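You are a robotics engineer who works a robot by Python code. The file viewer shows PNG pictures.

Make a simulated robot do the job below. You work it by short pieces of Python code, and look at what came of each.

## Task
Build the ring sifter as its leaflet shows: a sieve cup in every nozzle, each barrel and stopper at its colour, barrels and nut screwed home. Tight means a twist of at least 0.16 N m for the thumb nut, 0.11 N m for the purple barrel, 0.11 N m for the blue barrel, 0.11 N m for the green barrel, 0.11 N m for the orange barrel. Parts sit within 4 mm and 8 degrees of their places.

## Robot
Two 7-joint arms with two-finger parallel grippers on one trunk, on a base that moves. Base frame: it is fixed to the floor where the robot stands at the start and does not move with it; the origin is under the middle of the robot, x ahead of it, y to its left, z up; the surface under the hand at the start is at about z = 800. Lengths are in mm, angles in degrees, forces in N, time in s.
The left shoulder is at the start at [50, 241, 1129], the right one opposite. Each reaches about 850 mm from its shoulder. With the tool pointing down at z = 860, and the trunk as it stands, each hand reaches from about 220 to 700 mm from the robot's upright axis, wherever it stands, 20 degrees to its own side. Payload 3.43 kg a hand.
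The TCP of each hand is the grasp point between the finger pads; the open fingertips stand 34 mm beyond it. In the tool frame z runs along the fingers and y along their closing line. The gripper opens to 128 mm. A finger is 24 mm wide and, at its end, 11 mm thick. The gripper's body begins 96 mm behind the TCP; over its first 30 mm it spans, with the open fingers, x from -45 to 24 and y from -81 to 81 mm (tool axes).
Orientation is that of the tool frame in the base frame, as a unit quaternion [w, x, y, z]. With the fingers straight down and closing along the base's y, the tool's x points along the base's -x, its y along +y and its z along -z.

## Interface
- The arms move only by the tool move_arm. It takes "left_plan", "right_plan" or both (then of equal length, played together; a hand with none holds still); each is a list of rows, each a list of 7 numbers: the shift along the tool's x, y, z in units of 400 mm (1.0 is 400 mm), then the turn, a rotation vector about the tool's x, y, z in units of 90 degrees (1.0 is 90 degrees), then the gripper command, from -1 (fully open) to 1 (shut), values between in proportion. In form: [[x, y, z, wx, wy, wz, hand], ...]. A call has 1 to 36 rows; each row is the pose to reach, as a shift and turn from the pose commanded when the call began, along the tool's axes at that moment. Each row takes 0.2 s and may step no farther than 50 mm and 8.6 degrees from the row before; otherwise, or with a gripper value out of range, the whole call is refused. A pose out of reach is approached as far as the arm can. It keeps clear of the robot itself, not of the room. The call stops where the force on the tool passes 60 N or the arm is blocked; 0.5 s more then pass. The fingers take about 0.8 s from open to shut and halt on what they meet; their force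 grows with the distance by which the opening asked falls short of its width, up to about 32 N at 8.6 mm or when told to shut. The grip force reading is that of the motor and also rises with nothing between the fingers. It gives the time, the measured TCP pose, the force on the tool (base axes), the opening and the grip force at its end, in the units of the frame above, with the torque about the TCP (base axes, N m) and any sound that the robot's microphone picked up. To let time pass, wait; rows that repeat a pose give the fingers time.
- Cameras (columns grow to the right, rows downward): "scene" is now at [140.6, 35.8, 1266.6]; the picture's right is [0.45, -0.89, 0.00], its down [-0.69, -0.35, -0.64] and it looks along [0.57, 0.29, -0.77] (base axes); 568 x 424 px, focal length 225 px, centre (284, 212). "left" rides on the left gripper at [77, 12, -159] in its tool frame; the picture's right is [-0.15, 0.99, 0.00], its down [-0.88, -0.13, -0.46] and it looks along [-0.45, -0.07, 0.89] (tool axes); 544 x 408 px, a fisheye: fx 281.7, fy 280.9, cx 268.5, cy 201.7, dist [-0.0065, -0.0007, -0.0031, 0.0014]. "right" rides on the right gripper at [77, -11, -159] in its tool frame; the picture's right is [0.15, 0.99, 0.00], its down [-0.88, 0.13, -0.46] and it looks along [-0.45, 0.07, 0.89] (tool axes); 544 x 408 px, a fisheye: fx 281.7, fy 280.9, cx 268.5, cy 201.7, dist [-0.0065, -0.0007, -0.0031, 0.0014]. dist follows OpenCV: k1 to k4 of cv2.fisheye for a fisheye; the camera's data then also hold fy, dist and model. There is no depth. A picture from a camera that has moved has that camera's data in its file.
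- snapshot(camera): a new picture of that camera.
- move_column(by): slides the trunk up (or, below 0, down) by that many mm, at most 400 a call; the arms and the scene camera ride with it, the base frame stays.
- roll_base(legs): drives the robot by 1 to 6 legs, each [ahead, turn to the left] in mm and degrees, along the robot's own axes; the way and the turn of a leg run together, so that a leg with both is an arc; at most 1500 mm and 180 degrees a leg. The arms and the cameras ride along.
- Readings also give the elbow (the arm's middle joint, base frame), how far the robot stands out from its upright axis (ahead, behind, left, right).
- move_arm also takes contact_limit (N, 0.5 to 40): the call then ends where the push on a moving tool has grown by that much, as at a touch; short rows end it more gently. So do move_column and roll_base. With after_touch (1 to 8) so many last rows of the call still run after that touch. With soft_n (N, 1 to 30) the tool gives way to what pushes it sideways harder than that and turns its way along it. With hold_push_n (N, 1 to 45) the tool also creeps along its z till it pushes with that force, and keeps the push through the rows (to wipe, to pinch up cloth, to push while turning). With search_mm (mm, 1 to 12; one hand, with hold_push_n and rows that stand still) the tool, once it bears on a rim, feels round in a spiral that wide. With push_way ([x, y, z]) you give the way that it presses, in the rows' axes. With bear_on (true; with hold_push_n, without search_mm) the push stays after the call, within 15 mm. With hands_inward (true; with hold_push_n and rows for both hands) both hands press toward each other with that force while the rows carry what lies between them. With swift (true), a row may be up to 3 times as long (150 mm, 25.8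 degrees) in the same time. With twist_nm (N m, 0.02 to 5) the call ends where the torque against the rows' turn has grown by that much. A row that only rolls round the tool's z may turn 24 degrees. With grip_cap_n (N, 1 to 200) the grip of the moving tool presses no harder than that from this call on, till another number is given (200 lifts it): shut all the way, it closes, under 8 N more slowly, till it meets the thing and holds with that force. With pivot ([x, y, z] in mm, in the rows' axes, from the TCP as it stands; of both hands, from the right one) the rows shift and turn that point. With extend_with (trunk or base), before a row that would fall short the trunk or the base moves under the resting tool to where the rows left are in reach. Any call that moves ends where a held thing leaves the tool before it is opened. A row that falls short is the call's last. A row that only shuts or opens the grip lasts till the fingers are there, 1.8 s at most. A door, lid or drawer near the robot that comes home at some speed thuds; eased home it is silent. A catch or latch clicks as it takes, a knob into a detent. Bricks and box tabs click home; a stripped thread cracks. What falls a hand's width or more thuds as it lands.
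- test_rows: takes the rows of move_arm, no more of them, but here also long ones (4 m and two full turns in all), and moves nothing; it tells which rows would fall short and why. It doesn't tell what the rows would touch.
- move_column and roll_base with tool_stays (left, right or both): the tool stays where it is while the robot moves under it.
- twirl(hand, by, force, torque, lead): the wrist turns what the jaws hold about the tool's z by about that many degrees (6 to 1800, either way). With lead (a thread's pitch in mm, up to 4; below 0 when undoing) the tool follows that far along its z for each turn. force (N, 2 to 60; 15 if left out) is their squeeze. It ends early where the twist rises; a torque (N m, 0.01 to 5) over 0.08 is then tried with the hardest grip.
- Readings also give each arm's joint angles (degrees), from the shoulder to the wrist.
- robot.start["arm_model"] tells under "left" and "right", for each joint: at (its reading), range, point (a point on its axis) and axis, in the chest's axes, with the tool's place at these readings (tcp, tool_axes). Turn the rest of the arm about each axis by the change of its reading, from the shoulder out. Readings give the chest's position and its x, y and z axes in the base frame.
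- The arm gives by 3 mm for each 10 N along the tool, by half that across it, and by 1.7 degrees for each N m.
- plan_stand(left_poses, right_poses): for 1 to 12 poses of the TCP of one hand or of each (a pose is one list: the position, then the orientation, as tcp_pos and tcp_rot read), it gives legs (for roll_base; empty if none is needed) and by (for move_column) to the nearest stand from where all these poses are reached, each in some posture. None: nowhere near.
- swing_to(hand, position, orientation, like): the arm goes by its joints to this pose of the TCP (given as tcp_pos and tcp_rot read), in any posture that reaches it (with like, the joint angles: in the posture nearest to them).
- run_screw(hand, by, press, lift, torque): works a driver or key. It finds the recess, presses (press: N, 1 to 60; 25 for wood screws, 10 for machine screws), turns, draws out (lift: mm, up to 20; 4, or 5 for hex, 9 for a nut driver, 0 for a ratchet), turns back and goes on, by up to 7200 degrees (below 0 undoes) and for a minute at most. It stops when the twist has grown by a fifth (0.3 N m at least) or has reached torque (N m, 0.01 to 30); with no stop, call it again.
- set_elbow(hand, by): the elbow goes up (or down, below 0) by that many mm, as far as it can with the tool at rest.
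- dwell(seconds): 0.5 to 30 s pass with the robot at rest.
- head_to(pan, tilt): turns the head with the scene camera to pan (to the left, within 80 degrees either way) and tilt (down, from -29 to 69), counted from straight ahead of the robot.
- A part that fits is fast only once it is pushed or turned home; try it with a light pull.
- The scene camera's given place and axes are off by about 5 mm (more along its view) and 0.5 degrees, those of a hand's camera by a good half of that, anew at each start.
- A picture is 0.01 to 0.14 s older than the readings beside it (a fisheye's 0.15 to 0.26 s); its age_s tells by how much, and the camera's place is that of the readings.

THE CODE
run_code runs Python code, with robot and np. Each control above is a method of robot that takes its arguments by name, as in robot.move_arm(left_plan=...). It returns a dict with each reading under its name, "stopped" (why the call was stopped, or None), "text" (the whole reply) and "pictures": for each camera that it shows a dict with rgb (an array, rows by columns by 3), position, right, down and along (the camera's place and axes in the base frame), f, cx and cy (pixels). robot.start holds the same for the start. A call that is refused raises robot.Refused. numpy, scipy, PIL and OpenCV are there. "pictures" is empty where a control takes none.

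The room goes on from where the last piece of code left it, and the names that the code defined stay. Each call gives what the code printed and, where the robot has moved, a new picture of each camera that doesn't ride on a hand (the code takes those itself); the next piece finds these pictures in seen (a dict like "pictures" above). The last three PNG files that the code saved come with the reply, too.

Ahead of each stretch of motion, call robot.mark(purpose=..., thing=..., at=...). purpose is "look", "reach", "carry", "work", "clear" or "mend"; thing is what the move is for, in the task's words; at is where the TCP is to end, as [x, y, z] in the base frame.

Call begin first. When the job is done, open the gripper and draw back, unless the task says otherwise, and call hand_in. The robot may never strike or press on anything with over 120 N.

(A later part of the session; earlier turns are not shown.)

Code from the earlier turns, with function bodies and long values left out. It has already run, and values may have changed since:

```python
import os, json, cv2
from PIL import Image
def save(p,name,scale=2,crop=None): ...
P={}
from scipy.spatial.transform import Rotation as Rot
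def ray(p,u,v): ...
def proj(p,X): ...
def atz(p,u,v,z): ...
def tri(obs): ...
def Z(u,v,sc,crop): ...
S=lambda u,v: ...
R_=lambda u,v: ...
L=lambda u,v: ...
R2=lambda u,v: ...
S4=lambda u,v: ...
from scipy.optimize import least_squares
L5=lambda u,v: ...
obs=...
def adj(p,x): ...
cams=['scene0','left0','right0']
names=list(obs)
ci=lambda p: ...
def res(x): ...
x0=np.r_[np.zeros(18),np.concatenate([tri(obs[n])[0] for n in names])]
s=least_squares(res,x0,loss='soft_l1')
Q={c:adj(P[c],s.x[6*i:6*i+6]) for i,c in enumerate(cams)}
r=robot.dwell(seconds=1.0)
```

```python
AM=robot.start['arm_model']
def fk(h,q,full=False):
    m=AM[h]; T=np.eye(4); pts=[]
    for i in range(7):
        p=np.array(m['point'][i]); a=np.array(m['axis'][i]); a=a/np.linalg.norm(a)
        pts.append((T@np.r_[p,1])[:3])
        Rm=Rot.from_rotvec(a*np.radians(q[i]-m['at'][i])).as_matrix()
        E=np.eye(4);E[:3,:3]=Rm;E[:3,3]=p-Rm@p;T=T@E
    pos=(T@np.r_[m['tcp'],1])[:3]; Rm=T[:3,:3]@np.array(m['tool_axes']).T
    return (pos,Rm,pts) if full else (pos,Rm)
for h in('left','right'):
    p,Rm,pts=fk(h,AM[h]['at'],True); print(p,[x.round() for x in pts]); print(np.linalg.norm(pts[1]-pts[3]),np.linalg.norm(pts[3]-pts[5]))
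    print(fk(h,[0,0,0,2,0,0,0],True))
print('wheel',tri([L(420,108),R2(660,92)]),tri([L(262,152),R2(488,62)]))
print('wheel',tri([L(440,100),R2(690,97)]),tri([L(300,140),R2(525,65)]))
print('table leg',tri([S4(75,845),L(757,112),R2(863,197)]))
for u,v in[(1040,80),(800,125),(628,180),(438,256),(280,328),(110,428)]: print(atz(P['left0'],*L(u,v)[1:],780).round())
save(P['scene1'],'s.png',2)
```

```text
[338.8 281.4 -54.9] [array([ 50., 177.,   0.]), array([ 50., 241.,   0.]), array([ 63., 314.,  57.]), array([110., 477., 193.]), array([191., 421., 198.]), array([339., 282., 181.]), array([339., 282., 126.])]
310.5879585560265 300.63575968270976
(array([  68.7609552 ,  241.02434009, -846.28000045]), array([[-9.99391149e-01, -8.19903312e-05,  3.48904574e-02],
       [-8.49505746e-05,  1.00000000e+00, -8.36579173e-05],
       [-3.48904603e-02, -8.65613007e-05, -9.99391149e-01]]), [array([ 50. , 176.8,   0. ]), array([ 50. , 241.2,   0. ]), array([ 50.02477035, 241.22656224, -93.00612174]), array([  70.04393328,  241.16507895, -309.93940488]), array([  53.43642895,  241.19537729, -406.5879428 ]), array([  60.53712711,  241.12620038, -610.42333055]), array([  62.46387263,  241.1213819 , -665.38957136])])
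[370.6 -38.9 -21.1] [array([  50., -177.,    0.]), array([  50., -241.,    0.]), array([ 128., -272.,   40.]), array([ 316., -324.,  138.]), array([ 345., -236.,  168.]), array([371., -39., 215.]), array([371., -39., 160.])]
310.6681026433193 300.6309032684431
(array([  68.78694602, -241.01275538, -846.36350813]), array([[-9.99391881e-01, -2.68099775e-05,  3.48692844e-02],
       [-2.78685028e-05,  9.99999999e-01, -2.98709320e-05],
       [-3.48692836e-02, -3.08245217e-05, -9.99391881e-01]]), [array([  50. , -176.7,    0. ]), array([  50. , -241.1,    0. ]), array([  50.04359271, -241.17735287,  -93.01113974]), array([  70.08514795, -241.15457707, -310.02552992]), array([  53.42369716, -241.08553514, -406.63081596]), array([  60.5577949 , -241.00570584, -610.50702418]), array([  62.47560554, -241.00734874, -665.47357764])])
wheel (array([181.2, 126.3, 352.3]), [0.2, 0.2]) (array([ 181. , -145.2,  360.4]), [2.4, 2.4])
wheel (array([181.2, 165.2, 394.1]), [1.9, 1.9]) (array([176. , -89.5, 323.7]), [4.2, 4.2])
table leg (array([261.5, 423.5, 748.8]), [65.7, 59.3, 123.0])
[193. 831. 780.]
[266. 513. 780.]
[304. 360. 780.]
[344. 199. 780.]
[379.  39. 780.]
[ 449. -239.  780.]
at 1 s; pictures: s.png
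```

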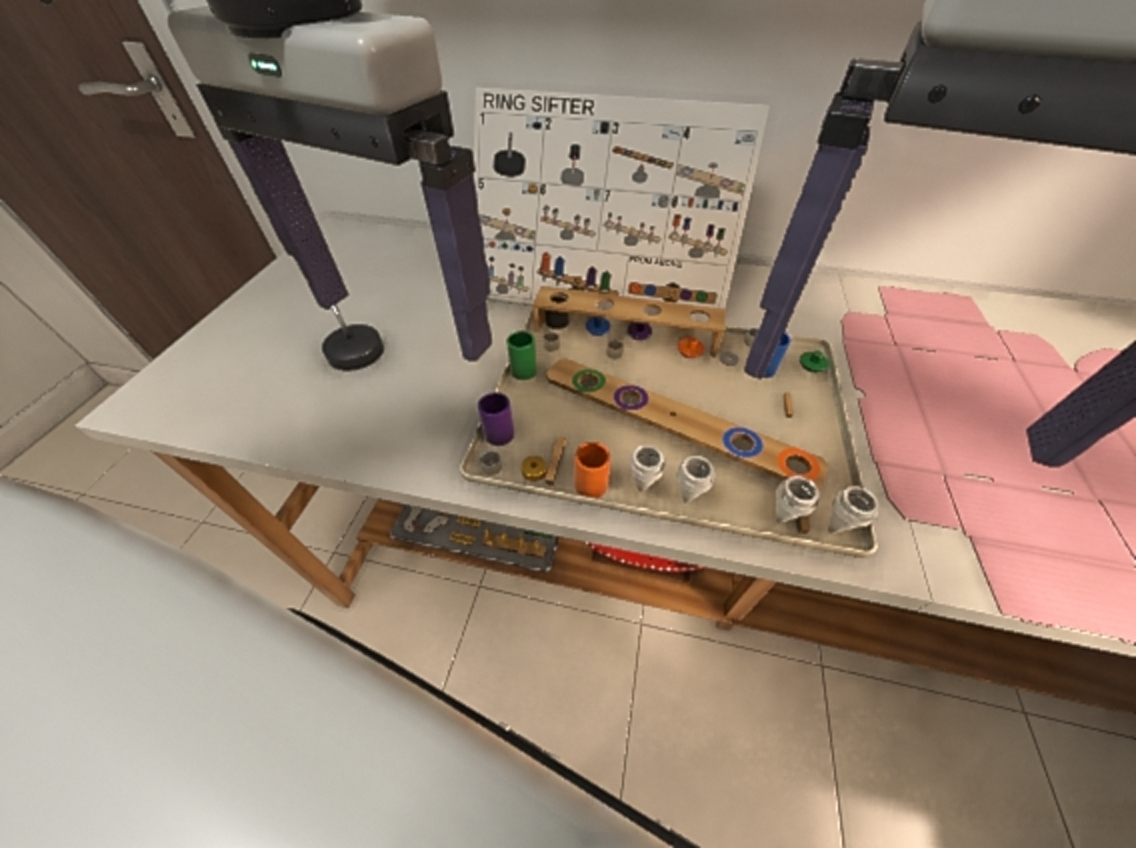

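```python
TH=np.radians(13.3); eD=np.array([np.cos(TH),np.sin(TH),0]); eS=np.array([-np.sin(TH),np.cos(TH),0]); eZ=np.array([0,0,1.])
def W(d,s,z): return d*eD+s*eS+z*eZ
def DS(X): X=np.array(X); return np.array([X@eD,X@eS,X[2]]).round(1)
for n,(u,v) in dict(roomcorner=(52,184),leftwall=(0,237),legfoot=(174,302),midfoot=(360,313)).items(): print(n,DS(atz(Q['scene0'],u,v,0)))
for u,v in[(238,43),(384,52),(364,152),(246,150)]:
    o,d=ray(Q['scene0'],u,v); print([DS(o+d*(dd-o@eD)/(d@eD)) for dd in (850,900)])
def Rdown(yaw,tilt=0):
    # yaw 0: closing along base y, camera on the robot's side; tilt>0: fingers point forward
    return Rot.from_euler('z',yaw,degrees=True).as_matrix()@Rot.from_euler('y',-tilt,degrees=True).as_matrix()@np.diag([-1.,1,-1])
def ik(h,pos,Rm,chest,head,q0=None,n=6,seed=0):
    C=Rot.from_euler('z',head,degrees=True).as_matrix()
    p=C.T@(np.array(pos)-chest); Rr=C.T@Rm
    lo,hi=np.array(AM[h]['range']).T
    rng=np.random.default_rng(seed); out=[]
    for k in range(n):
        qs=np.clip(q0,lo+3,hi-3) if (q0 is not None and k==0) else lo+(hi-lo)*rng.uniform(.15,.85,7)
        def f(q):
            a,b=fk(h,q); return np.r_[a-p,200*Rot.from_matrix(b@Rr.T).as_rotvec(),0.01*(q-qs)]
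        s=least_squares(f,qs,bounds=(lo+2,hi-2),max_nfev=40)
        e=np.linalg.norm(s.fun[:6]); out.append((round(e,1),s.x.round()))
        if e<1 and q0 is not None: break
    out.sort(key=lambda t:t[0]); return out
T=dict(spacer=(740,166),gstop=(735,-235),n4=(443,-230),cup1=(439,175),base=(606,467),green=(606,598),orange=(606,305),washer=(725,-116))
for d0,s0,hd in[(140,300,30),(110,300,35),(140,330,25),(160,300,25)]:
    C=Rot.from_euler('z',hd,degrees=True).as_matrix()
    print(d0,s0,hd)
    for h,sy in(('right',-241),('left',241)):
        sh=np.array([d0,s0,0])+C@[50,sy,0]
        print('  ',h,{k:int(np.hypot(v[0]-sh[0],v[1]-sh[1])) for k,v in T.items()})
```

```text
roomcorner [1038.4 2202.3    0. ]
leftwall [ 527.  2086.9    0. ]
legfoot [406.8 698.   -0. ]
midfoot [ 578.7 -293.2    0. ]
[array([ 850. ,  299.5, 1081.4]), array([ 900. ,  320.7, 1069. ])]
[array([ 850. ,  -86.7, 1079.1]), array([ 900. ,  -93. , 1066.6])]
[array([ 850. , -111.8,  788.6]), array([ 900. , -119.8,  755.5])]
[array([850. , 328.4, 732.1]), array([900. , 351.7, 695. ])]
140 300 30
   right {'spacer': 439, 'gstop': 556, 'n4': 373, 'cup1': 147, 'base': 462, 'green': 568, 'orange': 356, 'washer': 481}
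   left {'spacer': 770, 'gstop': 1021, 'n4': 853, 'cup1': 519, 'base': 547, 'green': 546, 'orange': 589, 'washer': 927}
110 300 35
   right {'spacer': 452, 'gstop': 576, 'n4': 392, 'cup1': 156, 'base': 461, 'green': 564, 'orange': 361, 'washer': 501}
   left {'spacer': 811, 'gstop': 1049, 'n4': 869, 'cup1': 552, 'base': 596, 'green': 597, 'orange': 633, 'washer': 958}
140 330 25
   right {'spacer': 454, 'gstop': 579, 'n4': 394, 'cup1': 157, 'base': 461, 'green': 564, 'orange': 362, 'washer': 503}
   left {'spacer': 770, 'gstop': 1035, 'n4': 876, 'cup1': 531, 'base': 532, 'green': 523, 'orange': 585, 'washer': 938}
160 300 25
   right {'spacer': 437, 'gstop': 545, 'n4': 359, 'cup1': 150, 'base': 471, 'green': 578, 'orange': 360, 'washer': 471}
   left {'spacer': 738, 'gstop': 999, 'n4': 841, 'cup1': 495, 'base': 507, 'green': 505, 'orange': 554, 'washer': 903}
at 1 s; pictures: none, as the robot has not moved
```

```python
def simlegs(legs,x=0,y=0,h=0):
    for a,t in legs:
        n=50
        for i in range(n):
            hh=np.radians(h+t*(i+.5)/n); x+=a/n*np.cos(hh); y+=a/n*np.sin(hh)
        h+=t
    return x,y,h
legs=[[0,90],[205,0],[130,-52]]
x,y,h=simlegs(legs); print(x,y,h,DS([x,y,0]))
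robot.mark(purpose="reach",thing="stand between the tray and the sifter's base",at=[round(x+370*np.cos(np.radians(h))+40*np.sin(np.radians(h))),round(y+370*np.sin(np.radians(h))-40*np.cos(np.radians(h))),1107])
r=robot.roll_base(legs=legs); print(r['text'])
r=robot.head_to(pan=-35,tilt=48); print(r['text'])
def snap(c,name=None):
    p=robot.snapshot(camera=c)['pictures'][c]
    if name: P[name]=p
    return p
for c in ['scene','left','right']: snap(c,c+'2')
save(P['scene2'],'s.png',2);save(P['left2'],'l.png',2);save(P['right2'],'r.png',2)
```

```text
55.05319419249777 317.8757755440889 38 [126.7 296.7   0. ]
time_s: 8.9
left_tcp_pos: [145.2, 742.4, 1074.2]
left_tcp_rot: [0.0, -0.329, 0.944, -0.001]
left_contact_force: [-0.5, -0.3, 0.3]
left_wrist_torque: [-0.01, 0.02, 0.01]
left_gripper_width: 127.9
left_finger_force: 0.1
left_joint angles: [-12.6, 128.5, 33.8, 119.2, -49.3, 85.2, -136.6]
left_elbow: [-156.1, 754.3, 1322.2]
right_tcp_pos: [368.4, 511.7, 1107.1]
right_tcp_rot: [-0.001, -0.329, 0.944, 0.0]
right_contact_force: [0.7, 0.1, 0.1]
right_wrist_torque: [0.03, -0.02, 0.04]
right_gripper_width: 128.2
right_finger_force: 0.1
right_joint angles: [116.7, 19.2, -81.4, 96.7, 117.8, -103.2, 82.7]
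right_elbow: [505.8, 254.3, 1265.7]
trunk travel left (down, up): [-300.0, 101.0]
robot x, y, heading: [57.4, 315.1, 38.6]
stands out: [416.0, 280.0, 551.0, 382.0]
chest position: [54.5, 312.9, 1128.9]
chest axes: [[0.7838, 0.621, 0.0], [-0.621, 0.7838, -0.0001], [0.0, 0.0001, 1.0]]
head pan, tilt: [26.9, 50.2]
time_s: 10.6
left_tcp_pos: [145.6, 742.4, 1074.2]
left_tcp_rot: [0.0, -0.329, 0.944, -0.001]
left_contact_force: [0.0, -0.5, 0.7]
left_wrist_torque: [0.01, -0.01, -0.01]
left_gripper_width: 127.9
left_finger_force: 0.1
left_joint angles: [-12.6, 128.5, 33.8, 119.2, -49.3, 85.2, -136.6]
left_elbow: [-155.0, 754.3, 1321.7]
right_tcp_pos: [368.7, 511.6, 1107.2]
right_tcp_rot: [-0.001, -0.329, 0.944, 0.0]
right_contact_force: [-0.3, -0.3, -0.3]
right_wrist_torque: [-0.01, -0.02, 0.04]
right_gripper_width: 128.2
right_finger_force: 0.1
right_joint angles: [116.7, 19.2, -81.4, 96.7, 117.8, -103.2, 82.7]
right_elbow: [505.8, 254.3, 1265.7]
trunk travel left (down, up): [-300.0, 101.0]
robot x, y, heading: [57.5, 315.2, 38.6]
stands out: [416.0, 280.0, 551.0, 383.0]
chest position: [54.6, 312.9, 1128.9]
chest axes: [[0.784, 0.6207, 0.0], [-0.6207, 0.784, 0.0], [0.0, 0.0, 1.0]]
head pan, tilt: [-35.0, 48.1]
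at 11 s; pictures: scene, s.png, l.png, r.png
```

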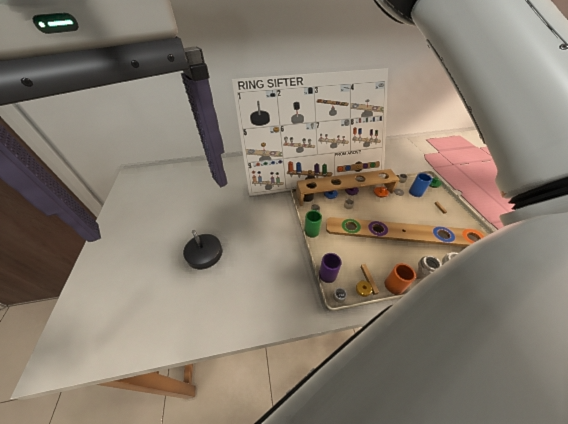

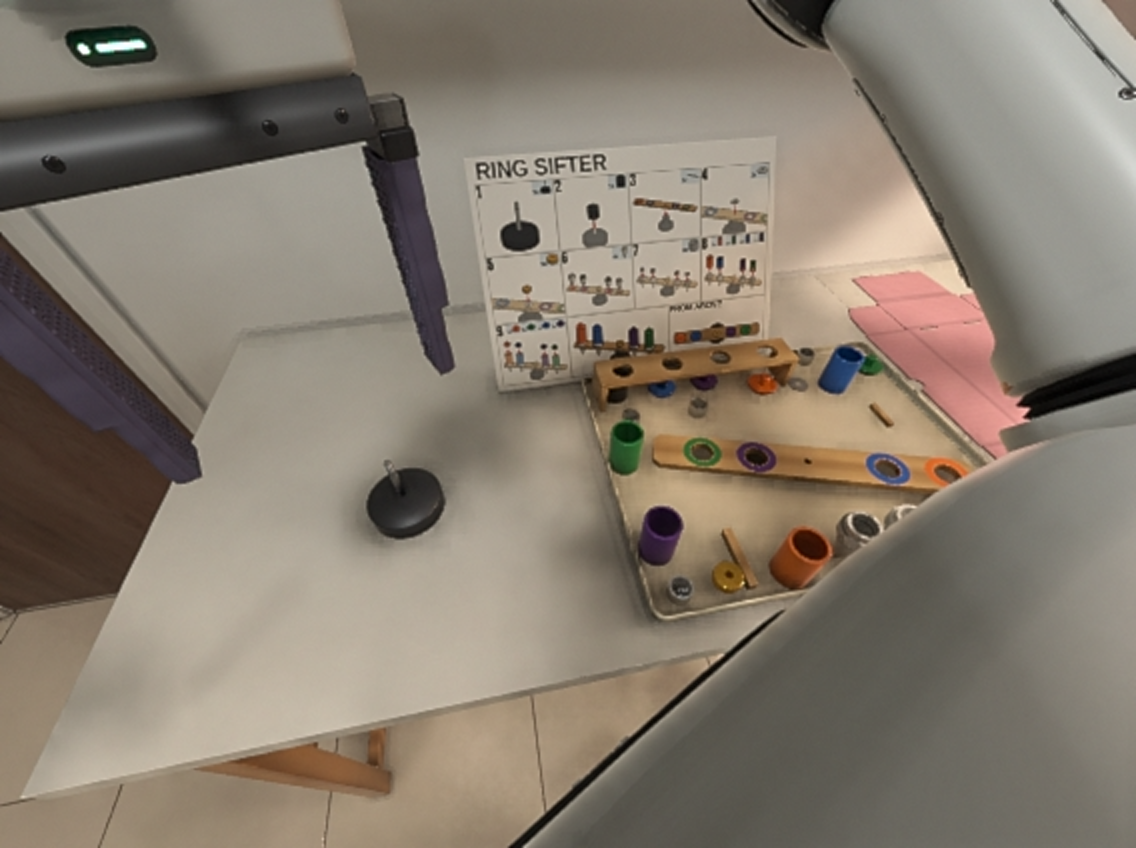

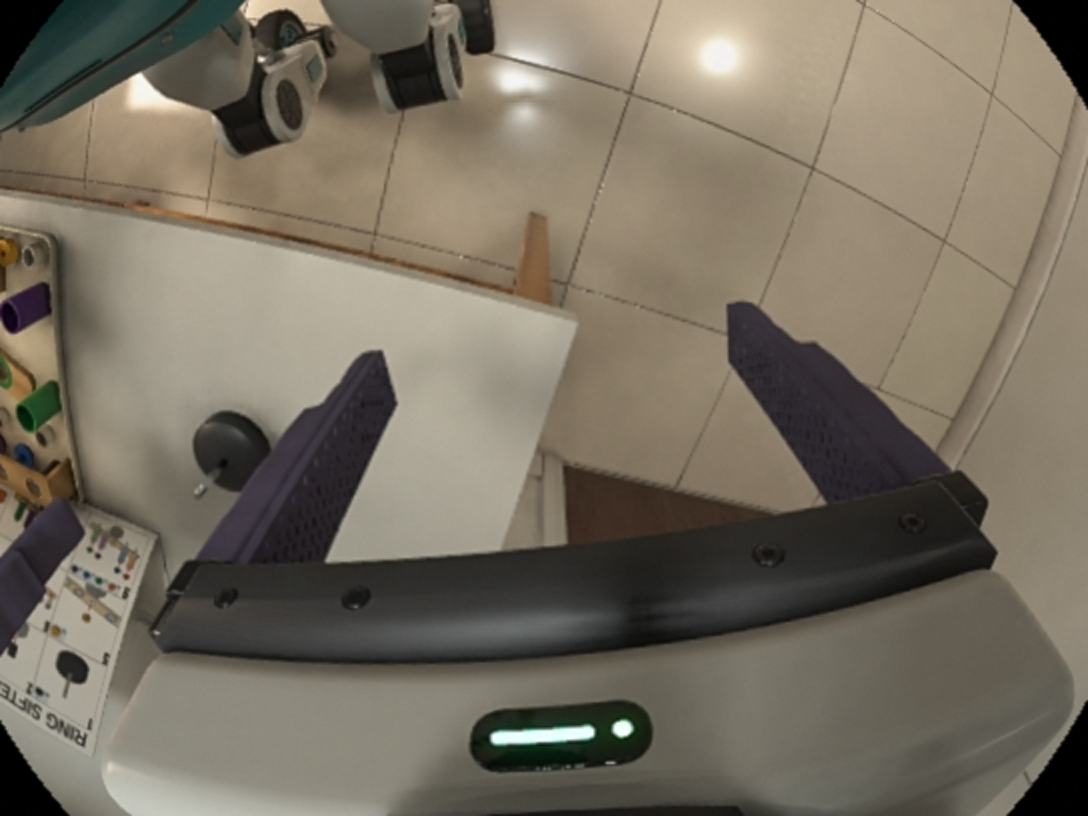

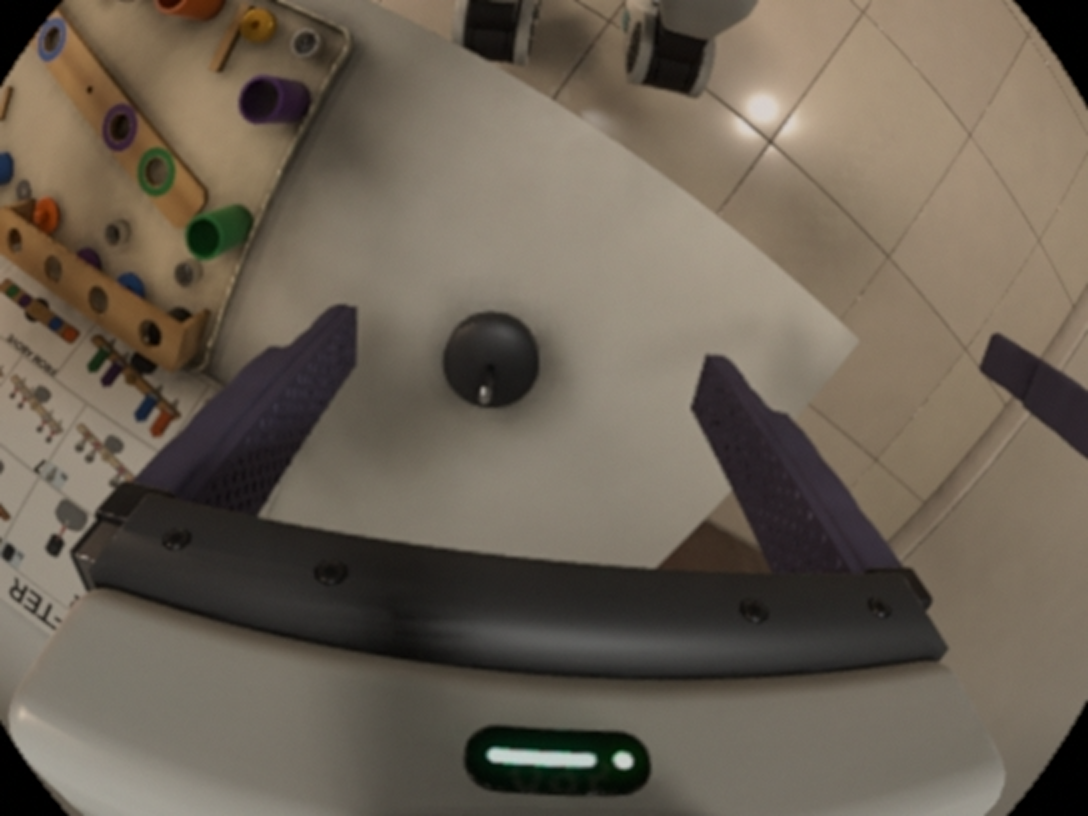

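```python
def avg(c,n=6):
    ps=[snap(c) for _ in range(n)]; p=dict(ps[-1]); p['rgb']=np.mean([q['rgb'].astype(float) for q in ps],0).round().astype(np.uint8); return p
P['scene2']=avg('scene');P['right2']=avg('right');P['left2']=avg('left')
save(P['scene2'],'s.png',8,(228,62,395,205))
save(P['scene2'],'s2.png',7,(285,160,490,315))
save(P['right2'],'r.png',6,(0,0,190,210))
```

```text
at 11 s; pictures: s.png, s2.png, r.png
```

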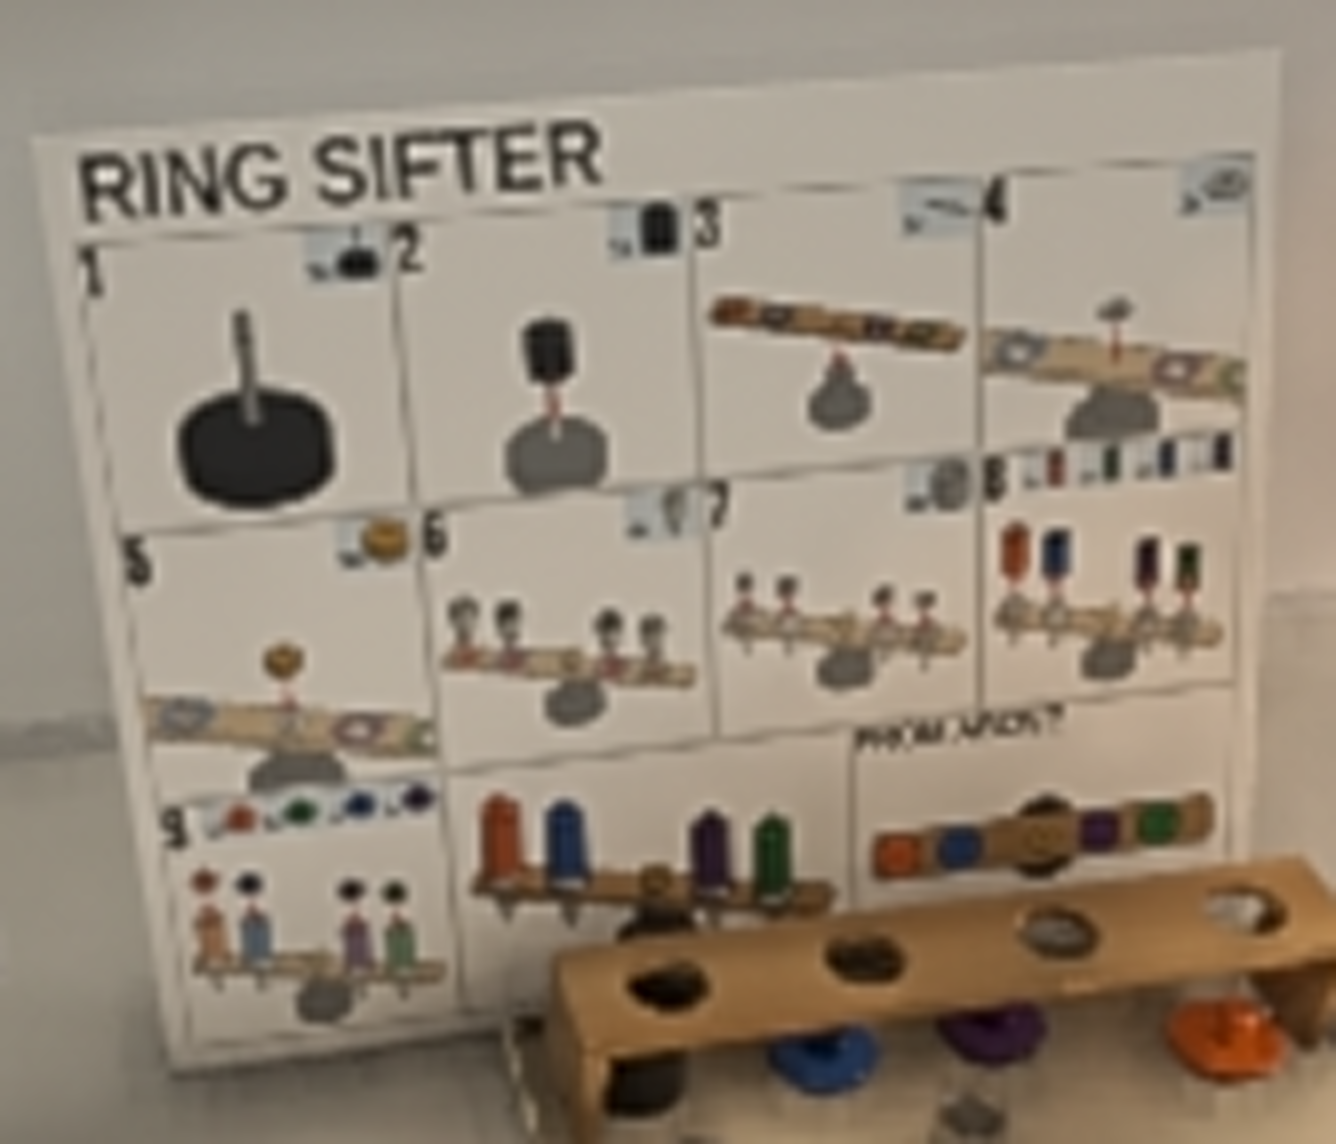

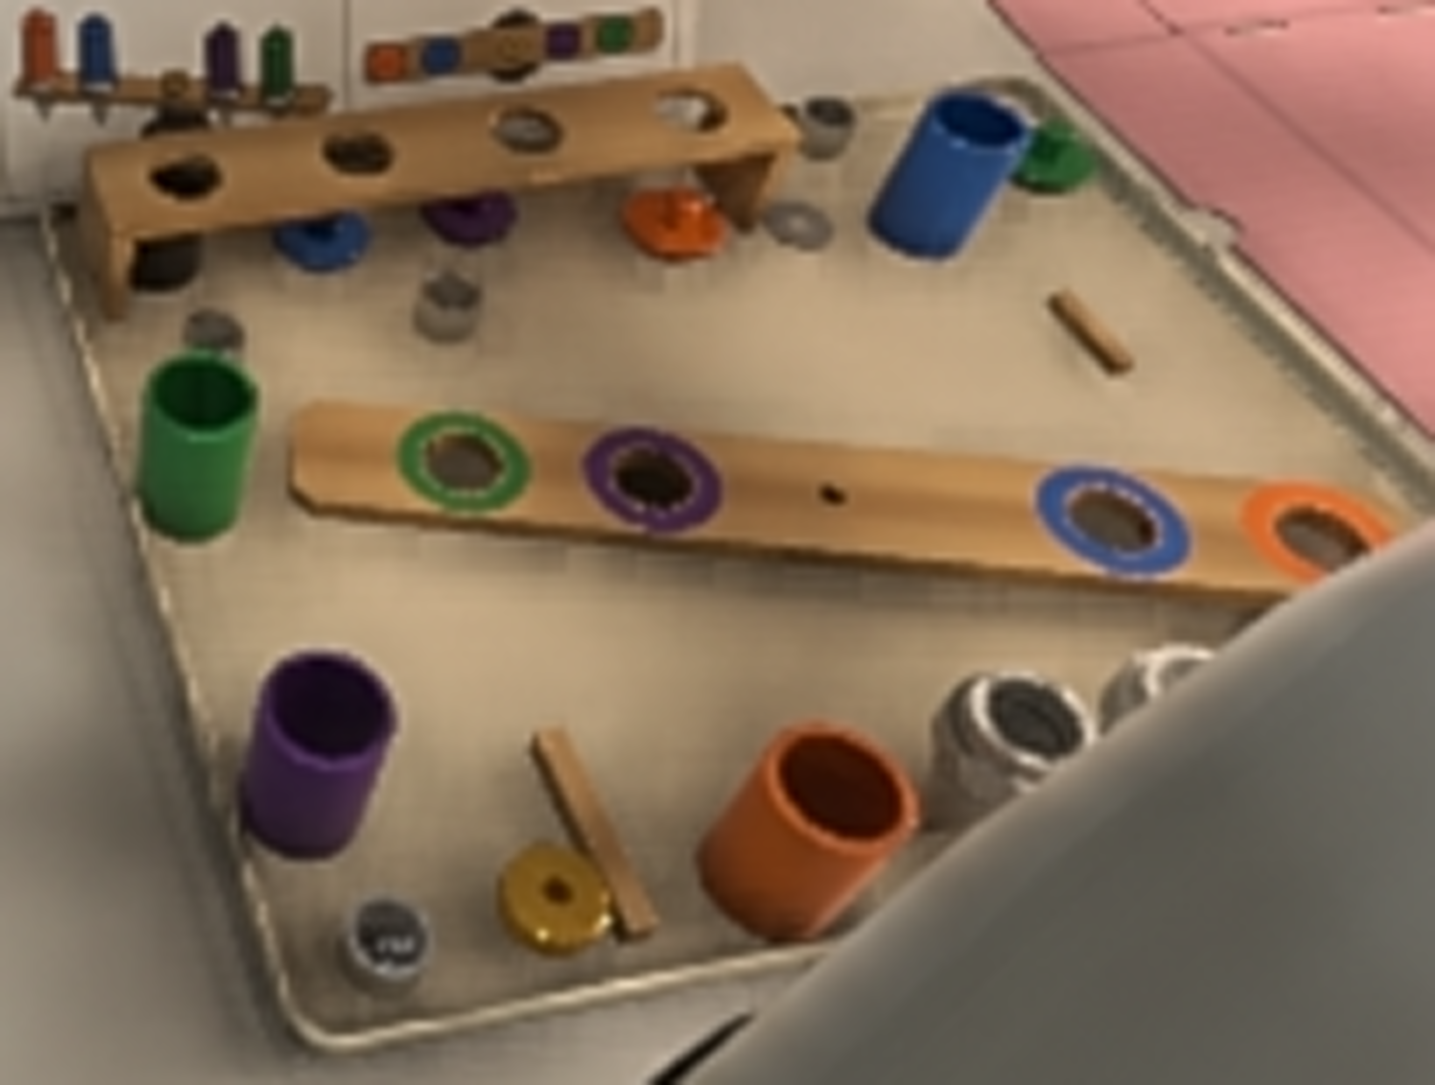

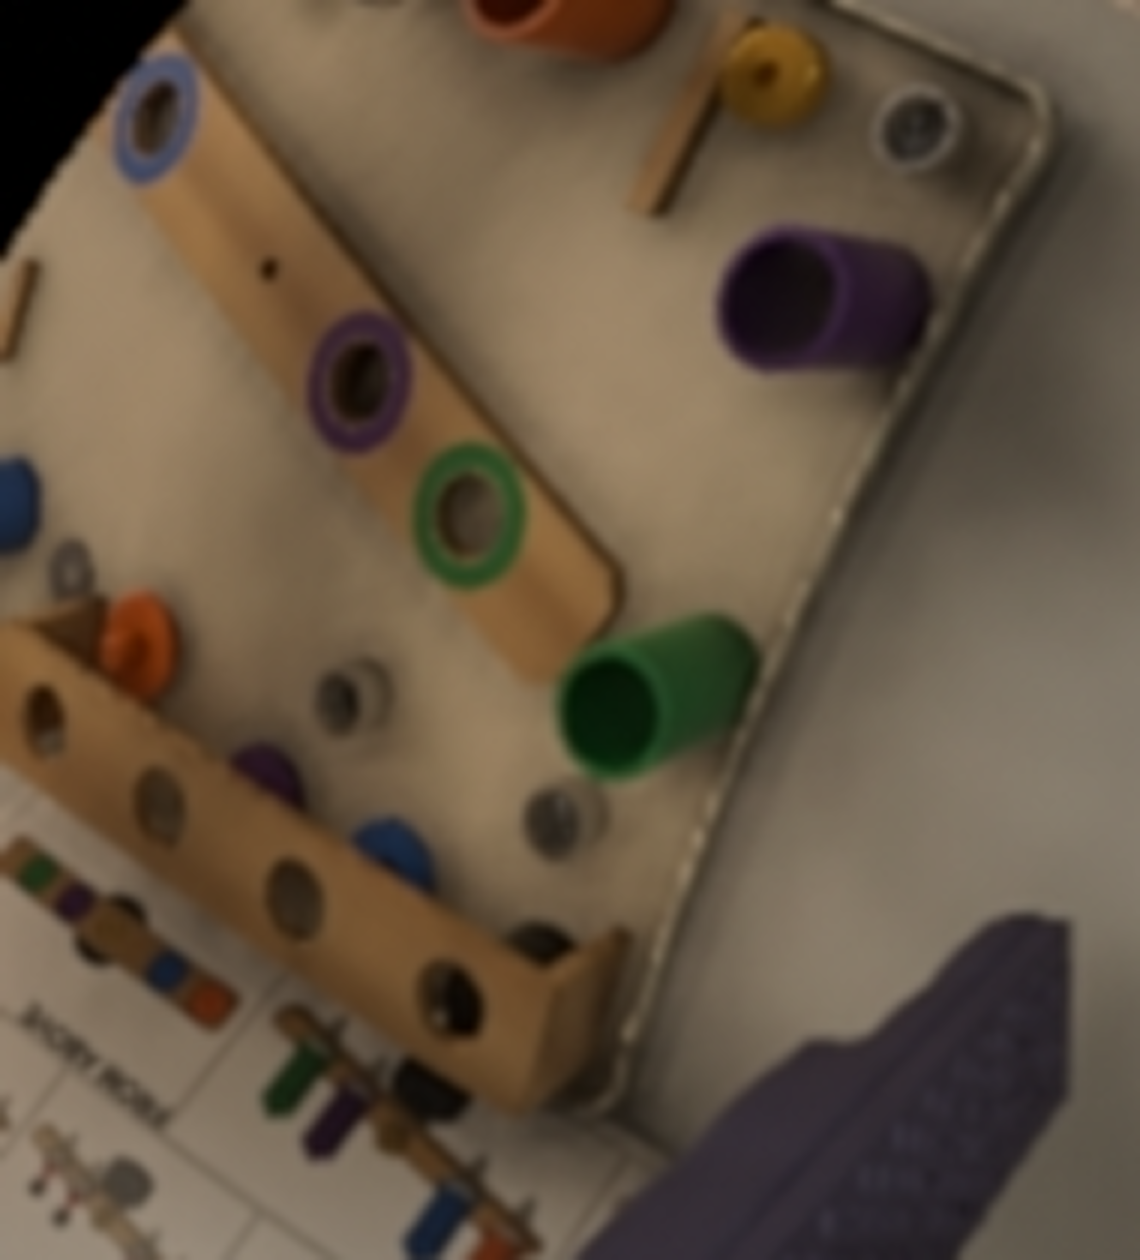

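```python
S2=lambda u,v:(P['scene2'],)+Z(u,v,7,(285,160))
Rb=lambda u,v:(P['right2'],)+Z(u,v,6,(0,0))
G=lambda n,u,v,sc=2,crop=(0,0):(P[n],)+Z(u,v,sc,crop)
def add(n,*o): obs.setdefault(n,[]).extend(o)
add('hole',S2(832,493),Rb(268,268));add('purple',S2(653,479),Rb(359,382));add('green',S2(464,461),Rb(470,515));add('blue',S2(1113,521),Rb(155,119))
add('gbar',S2(202,393),Rb(609,714));add('pbar',S2(327,708),Rb(779,303));add('obar',S2(840,786));add('nut',S2(557,890),Rb(766,73))
add('cup',S2(390,938),Rb(915,128));add('cup2',S2(451,289),Rb(340,703));add('cup3',S2(214,330),Rb(552,824));add('washer',S2(798,225),Rb(72,570))
add('stick1a',S2(549,735),Rb(643,208));add('stick1b',S2(638,926));add('stick3a',S2(1062,295));add('stick3b',S2(1123,362),Rb(28,262))
add('legL',S2(115,320),Rb(620,932));add('legR',S2(748,230),Rb(98,600));add('trayc1',S2(315,1040),Rb(1042,103));add('n1',S2(1033,718))
add('rh1',S(345,85),S2(186,176),Rb(452,999));add('rh2',S(485,103),S2(358,152),Rb(294,898));add('rh3',S(626,120),S2(527,130),Rb(160,805));add('rh4',S(768,138),S2(691,111),Rb(45,719))
add('stud',G('scene2',388,464),G('right2',485,400),G('left2',197,493));add('studb',G('scene2',402,493),G('right2',489,372),G('left2',222,466))
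add('tcorner',G('scene0',79,427),G('left0',1042,80),G('scene2',20,797),G('left2',578,322),G('right2',859,342))
add('gstopk',S(1125,250),S2(1058,128)); add('ostopk',S(748,207),S2(678,195),Rb(118,648))
camof=lambda p:[k for k in P if P[k] is p][0].rstrip('0123456789_')
def mount(p,x):
    q=dict(p); C=np.stack([p['right'],p['down'],p['along']],1); U,_,Vt=np.linalg.svd(C); C=U@Vt
    q['position']=p['position']+C@x[:3]; C2=C@Rot.from_rotvec(np.radians(x[3:6])).as_matrix()
    q['right'],q['down'],q['along']=C2.T; return q
CI=dict(scene=0,left=1,right=2)
def BA(obs,verbose=True):
    names=list(obs); keys={id(p):(k,CI[k.rstrip('0123456789_')]) for k,p in P.items()}
    views={}
    for j,n in enumerate(names):
        for p,u,v in obs[n]: views.setdefault(id(p),[p,[],[]]); views[id(p)][1].append(j); views[id(p)][2].append((u,v))
    def res(x):
        X=x[18:].reshape(-1,3); r=[]
        for i,(p,js,uv) in views.items():
            c=keys[i][1]; r.append(((proj(mount(p,x[6*c:6*c+6]),X[js])-uv)/0.5).ravel())
        r.append(x[:18]/np.array([4,4,7,.5,.5,.5]+[2.5,2.5,3.5,.3,.3,.3]*2))
        return np.concatenate(r)
    x0=np.r_[np.zeros(18),np.concatenate([tri(obs[n])[0] for n in names])]
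    s=least_squares(res,x0,loss='soft_l1')
    M=s.x[:18].reshape(3,6); X={n:s.x[18+3*j:21+3*j] for j,n in enumerate(names)}
    if verbose:
        print(M.round(2), np.sqrt(np.mean(s.fun**2)))
        for n in names: print(n,X[n].round(1),DS(X[n]),[round(float(np.linalg.norm(proj(mount(p,M[keys[id(p)][1]]),X[n])[0]-[u,v])),1) for p,u,v in obs[n]])
    return M,X
MT,X=BA(obs)
```

```text
[[-2.830e+00  3.010e+00  1.162e+01  3.400e-01 -2.000e-01  5.300e-01]
 [-3.420e+00  1.000e+00 -3.420e+00 -7.000e-02 -4.700e-01 -3.600e-01]
 [ 6.290e+00  1.500e-01  1.150e+00 -7.000e-02  3.100e-01  1.000e-02]] 0.6880206039893498
hole [545.1  95.2 822.6] [552.4 -32.7 822.6] [0.3, 0.1, 0.2, 0.2, 0.1]
orange [532.4 -59.4 824. ] [ 504.4 -180.3  824. ] [0.1, 0.1]
blue [536.9   5.6 824.3] [ 523.8 -118.1  824.3] [0.3, 0.1, 0.3, 0.3]
purple [551.3 154.8 819.3] [572.2  23.8 819.3] [0.2, 0.2, 0.1, 0.1, 0.1]
green [556.6 220.  818.6] [592.3  86.1 818.6] [0.1, 0.1, 0.3, 0.2]
n1 [429.7  94.  870.9] [439.8  -7.4 870.9] [0.0, 0.1, 0.2]
n2 [438.9  43.5 871.8] [437.2 -58.6 871.8] [0.2, 0.3, 0.4]
n3 [460.7 -56.1 870.1] [ 435.4 -160.5  870.1] [0.2, 0.3, 0.3]
n4 [ 473.6 -109.3  870.8] [ 435.8 -215.3  870.8] [0.3, 0.3, 0.6]
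n3tip [460.9 -56.5 804.8] [ 435.6 -161.   804.8] [0.5, 0.5]
n2tip [441.8  41.9 801.7] [439.6 -60.9 801.7] [0.2, 0.1]
obar [411.  149.3 864.6] [434.3  50.7 864.6] [0.1, 0.2, 0.3]
pbar [428.6 286.2 863.2] [483.  179.9 863.2] [0.4, 0.5, 0.1, 0.3, 0.5]
gbar [544.4 317.2 864.5] [602.8 183.5 864.5] [0.4, 0.4, 0.1, 0.1]
nut [396.3 216.9 821.9] [435.6 120.  821.9] [0.1, 0.0, 0.1, 0.1, 0.1]
cup [380.7 266.6 822.4] [431.8 171.9 822.4] [0.1, 0.0, 0.4, 0.4, 0.1]
cup2 [637.  213.9 823. ] [669.1  61.6 823. ] [0.4, 0.4, 0.7, 0.0]
cup3 [609.9 307.1 825.4] [664.1 158.5 825.4] [0.3, 0.2, 0.4, 0.3]
stick1a [450.3 207.6 814.5] [486.   98.4 814.5] [0.4, 0.6, 0.6, 0.2, 0.3]
stick1b [390.6 192.7 814.3] [424.5  97.6 814.3] [0.4, 0.4, 0.2, 0.2]
stick3a [658.7 -31.8 811. ] [ 633.7 -182.5  811. ] [0.3, 0.3, 0.2]
stick3b [622.4 -40.1 811.6] [ 596.5 -182.2  811.6] [0.3, 0.2, 0.2, 0.2]
stick2 [456.9 -79.  818.3] [ 426.5 -182.   818.3] [0.7, 0.6]
washer [700.   57.3 807.9] [ 694.4 -105.2  807.9] [0.1, 0.3, 0.3, 0.3]
legR [696.3  79.9 809.3] [696.  -82.5 809.3] [0.4, 0.2, 0.4, 0.6]
legL [628.9 343.7 811.6] [691.1 189.9 811.6] [0.1, 0.6, 0.2, 0.6]
trayc1 [353.9 288.3 814. ] [410.7 199.2 814. ] [0.4, 0.4, 1.4, 0.1, 0.6]
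trayc2 [ 463.4 -149.2  808.9] [ 416.7 -251.8  808.9] [0.8, 0.6, 0.6]
stud [468.6 570.5 887.6] [587.3 447.4 887.6] [0.4, 0.6, 0.2, 0.7, 1.4, 0.5]
studb [469.6 571.3 838.7] [588.5 448.  838.7] [0.5, 0.3, 2.2, 2.0, 0.2, 0.4]
rh1 [659.8 319.1 859.1] [715.5 158.8 859.1] [0.0, 0.2, 0.2]
rh2 [678.5 250.4 857.9] [717.9  87.6 857.9] [0.1, 0.3, 0.1]
rh3 [695.4 182.4 857.7] [718.7  17.6 857.7] [0.1, 0.2, 0.1]
rh4 [709.8 115.6 858.7] [717.4 -50.8 858.7] [0.1, 0.1, 0.1]
tcorner [193.4 802.3 800.1] [372.8 736.3 800.1] [0.5, 0.4, 0.5, 0.4, 0.4]
gstopk [743.8 -55.5 827.4] [ 711.1 -225.1  827.4] [0.1, 0.2]
ostopk [688.8 115.3 831. ] [696.8 -46.2 831. ] [0.8, 0.8, 0.8]
at 11 s; pictures: none, as the robot has not moved
```

```python
from scipy.spatial.transform import Slerp
ST={'r':r}
def q2R(q): return Rot.from_quat([q[1],q[2],q[3],q[0]]).as_matrix()
def R2q(Rm): q=Rot.from_matrix(Rm).as_quat(); return [q[3],q[0],q[1],q[2]]
def pose(h): r=ST['r']; return np.array(r[h+'_tcp_pos'],float),q2R(r[h+'_tcp_rot'])
GW={'left':128.,'right':128.}
def g_of(w): return float(np.clip(1-2*w/128,-1,1))
def RT(yaw,tilt=0): return Rdown(yaw+13.3,tilt)   # yaw counted from the table's normal
def mkpath(h,wps,step=38,rstep=7.5,n=None,rad=40,ease=True):
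    """wps: list of (pos,R or None,width or None); corners rounded; returns list of (pos,R,w)"""
    p0,R0=pose(h); ps=[p0];Rs=[R0];ws=[GW[h]]
    for p,Rm,w in wps:
        ps.append(ps[-1] if p is None else np.array(p,float));Rs.append(Rs[-1] if Rm is None else Rm);ws.append(ws[-1] if w is None else w)
    ps=np.array(ps);Ls=np.linalg.norm(np.diff(ps,axis=0),axis=1)
    an=np.array([np.degrees(Rot.from_matrix(Rs[i].T@Rs[i+1]).magnitude()) for i in range(len(Ls))])
    c=np.maximum(np.maximum(Ls/step,an/rstep),1e-3); t=np.r_[0,np.cumsum(c)]
    sl=Slerp(t,Rot.from_matrix(np.array(Rs)))
    def pos(u):
        p=np.array([np.interp(u,t,ps[:,k]) for k in range(3)])
        for i in range(1,len(ps)-1):
            if Ls[i-1]<1e-6 or Ls[i]<1e-6: continue
            rr=min(rad,Ls[i-1]/2,Ls[i]/2); a=t[i]-c[i-1]*rr/Ls[i-1]; b=t[i]+c[i]*rr/Ls[i]
            if a<u<b:
                s=(u-a)/(b-a); A=ps[i]+(ps[i-1]-ps[i])*rr/Ls[i-1]; B=ps[i]+(ps[i+1]-ps[i])*rr/Ls[i]
                p=(1-s)**2*A+2*s*(1-s)*ps[i]+s*s*B
        return p
    N=n or int(np.ceil(t[-1]+(1.6 if ease else 0)))
    v=np.ones(N)
    if ease and N>=3: v[0]=.55; v[-1]=.3; v[-2]=.7
    u=np.minimum(np.cumsum(v)/v.sum()*t[-1],t[-1])
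    return [(pos(x),sl(x).as_matrix(),float(np.interp(x,t,ws))) for x in u]
def rows_of(h,path):
    p0,R0=pose(h)
    return [list(map(float,np.r_[R0.T@(p-p0)/400,Rot.from_matrix(R0.T@Rm).as_rotvec()/(np.pi/2),g_of(w)])) for p,Rm,w in path]
def brief(r,hs=('left','right')):
    for h in hs:
        p=np.array(r[h+'_tcp_pos']);Rm=q2R(r[h+'_tcp_rot']); z=Rm[:,2]; y=Rm[:,1]
        print(h,'DS',DS(p),'yaw %.1f tilt %.1f'%((np.degrees(np.arctan2(-y[0],y[1]))-13.3+180)%360-180,np.degrees(np.arccos(np.clip(-z[2],-1,1)))),'F',r[h+'_contact_force'],r.get(h+'_mean force',''),'T',r[h+'_wrist_torque'],'w',r[h+'_gripper_width'],'ff',r[h+'_finger_force'],'q',r[h+'_joint angles'])
    known=('left_','right_','time_s','trunk travel','robot x','stands out','chest ','head pan')
    print('t',r['time_s'],'stopped:',r['stopped'],'|',[l for l in r['text'].split('\n') if not l.startswith(known)])
def run(paths,quiet=False,**kw):
    n=max(len(p) for p in paths.values())
    args={h+'_plan':rows_of(h,p+[p[-1]]*(n-len(p))) for h,p in paths.items()}
    r=robot.move_arm(**args,**kw); ST['r']=r
    for h,p in paths.items(): GW[h]=p[-1][2]
    if not quiet: brief(r,tuple(paths))
    return r
def go(h,wps,step=38,rstep=7.5,n=None,rad=40,ease=True,hold=0,quiet=False,**kw):
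    p=mkpath(h,wps,step,rstep,n,rad,ease); return run({h:p+[p[-1]]*hold},quiet,**kw)
def test(h,wps,**k):
    r=robot.test_rows(**{h+'_plan':rows_of(h,mkpath(h,wps,**k))}); print(r['text'])
def mark(p,t,at): robot.mark(purpose=p,thing=t,at=[round(float(x),1) for x in at])
def C(name): p=P[name]; return mount(p,MT[CI[name.rstrip('0123456789_')]])
test('right',[(W(635,100,915),RT(0,25),70)])
test('right',[(W(717,60,885),RT(90,0),70)])
test('right',[(W(717,60,885),RT(-90,0),70)])
```

```text
every row is in reach
every row is in reach
every row is in reach
at 11 s; pictures: scene
```

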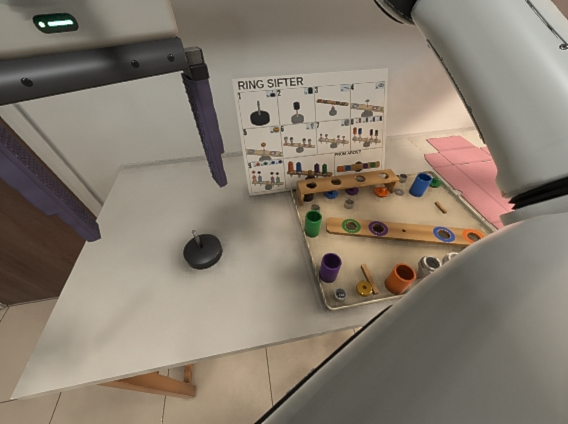

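```python
def TR(*o,ds=True):
    X_,e=tri([(C(n),)+Z(u,v,sc,crop) for n,u,v,sc,crop in o]); return (DS(X_) if ds else X_),e
c0=(0,0)
print('leaf TL',TR(('scene0',432,55,4,(130,30)),('scene2',465,157,2,c0),('left2',92,755,2,c0)))
print('leaf TR',TR(('scene0',1018,90,4,(130,30)),('scene2',776,137,2,c0)))
print('leaf BL',DS(atz(C('scene2'),*Z(175,1078,8,(228,62)),800)))
print('tray BL',DS(atz(C('scene2'),*Z(45,208,7,(285,160)),814)),'BR',DS(atz(C('scene2'),*Z(1025,80,7,(285,160)),814)))
for u,v in[(88,152),(118,240),(800,135),(738,63)]: print('rack',DS(atz(C('scene2'),*Z(u,v,7,(285,160)),858)))
tgt=W(630,105,925)
mark('reach','black spacer under the rack',tgt)
r=go('right',[(W(560,260,1050),RT(12,10),110),(tgt,RT(0,25),80)])
P['right3']=avg('right',4); save(P['right3'],'r.png',2.5)
```

```text
leaf TL (array([ 908.8,  327.8, 1069.1]), [1.1, 1.5, 1.7])
leaf TR (array([ 909.2,  -89. , 1068.4]), [0.6, 0.6])
leaf BL [765.4 327.8 800. ]
tray BL [757.4 204.6 814. ] BR [ 758.8 -248.8  814. ]
rack [738.5 191.9 858. ]
rack [687.2 191.8 858. ]
rack [695.8 -86.  858. ]
rack [743.4 -84.8 858. ]
right DS [628.4 105.  927. ] yaw -0.1 tilt 24.9 F [-0.3, 0.4, 0.3]  T [-0.03, 0.0, 0.0] w 85.0 ff 0.1 q [97.1, 89.2, -94.0, 137.6, 68.4, -85.2, 74.4]
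t 13.7 stopped: None | ["right joints allow a turn about the tool's z of: [90.0, -240.0]"]
at 14 s; pictures: scene, r.png
```

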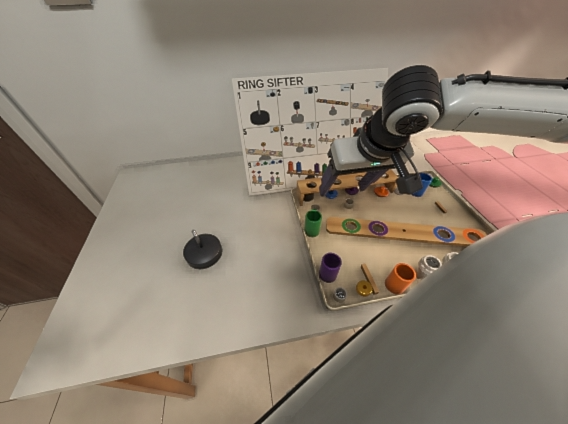

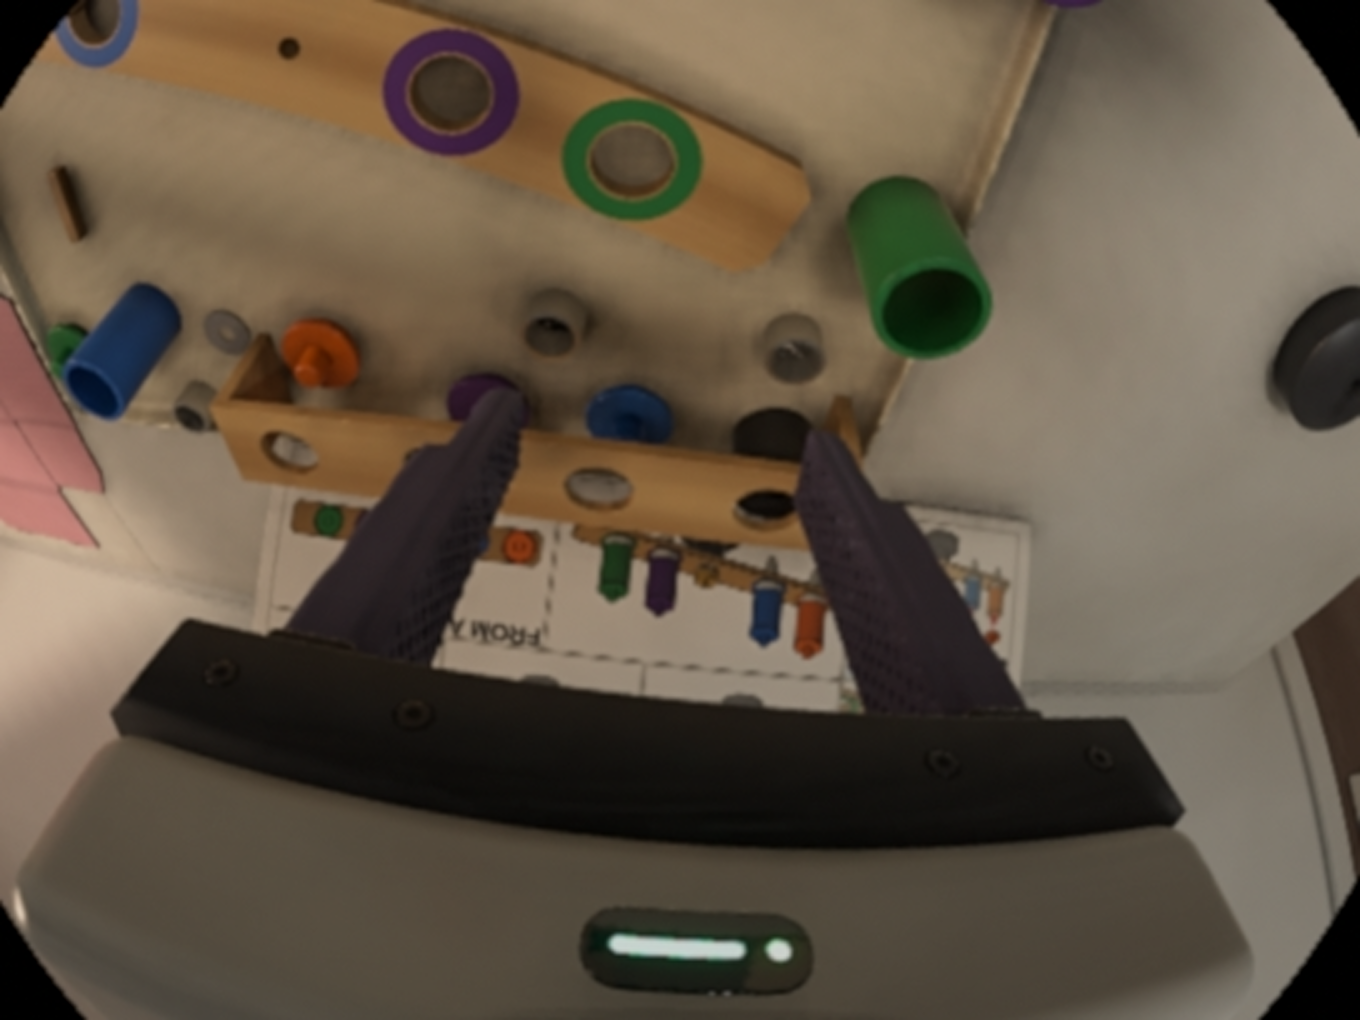

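```python
def save2(p,name,scale,crop=None,gamma=0.7,rot=False,pts=None,lines=None):
    im=p['rgb'].astype(np.float32)/255
    crop=crop or (0,0,im.shape[1],im.shape[0])
    im=im[crop[1]:crop[3],crop[0]:crop[2]]
    im=cv2.resize(im,None,fx=scale,fy=scale,interpolation=cv2.INTER_CUBIC)
    im=(np.clip(im,0,1)**gamma*255).astype(np.uint8).copy()
    f=lambda Xs:((proj(p,Xs)-crop[:2]+.5)*scale-.5)
    for Xs in (lines or []):
        cv2.polylines(im,[np.round(f(Xs)*16).astype(np.int32)],False,(0,255,255),1,cv2.LINE_AA,4)
    if pts is not None:
        for u,v in f(pts): cv2.drawMarker(im,(int(round(u)),int(round(v))),(255,0,0),cv2.MARKER_CROSS,9,1)
    Image.fromarray(im).save(name)
save2(P['right3'],'a.png',8,(195,105,365,225),0.6)
save2(P['right3'],'b.png',8,(10,55,190,205),0.7)
save2(P['right3'],'c.png',7,(140,0,340,115),0.8)
```

```text
at 14 s; pictures: a.png, b.png, c.png
```

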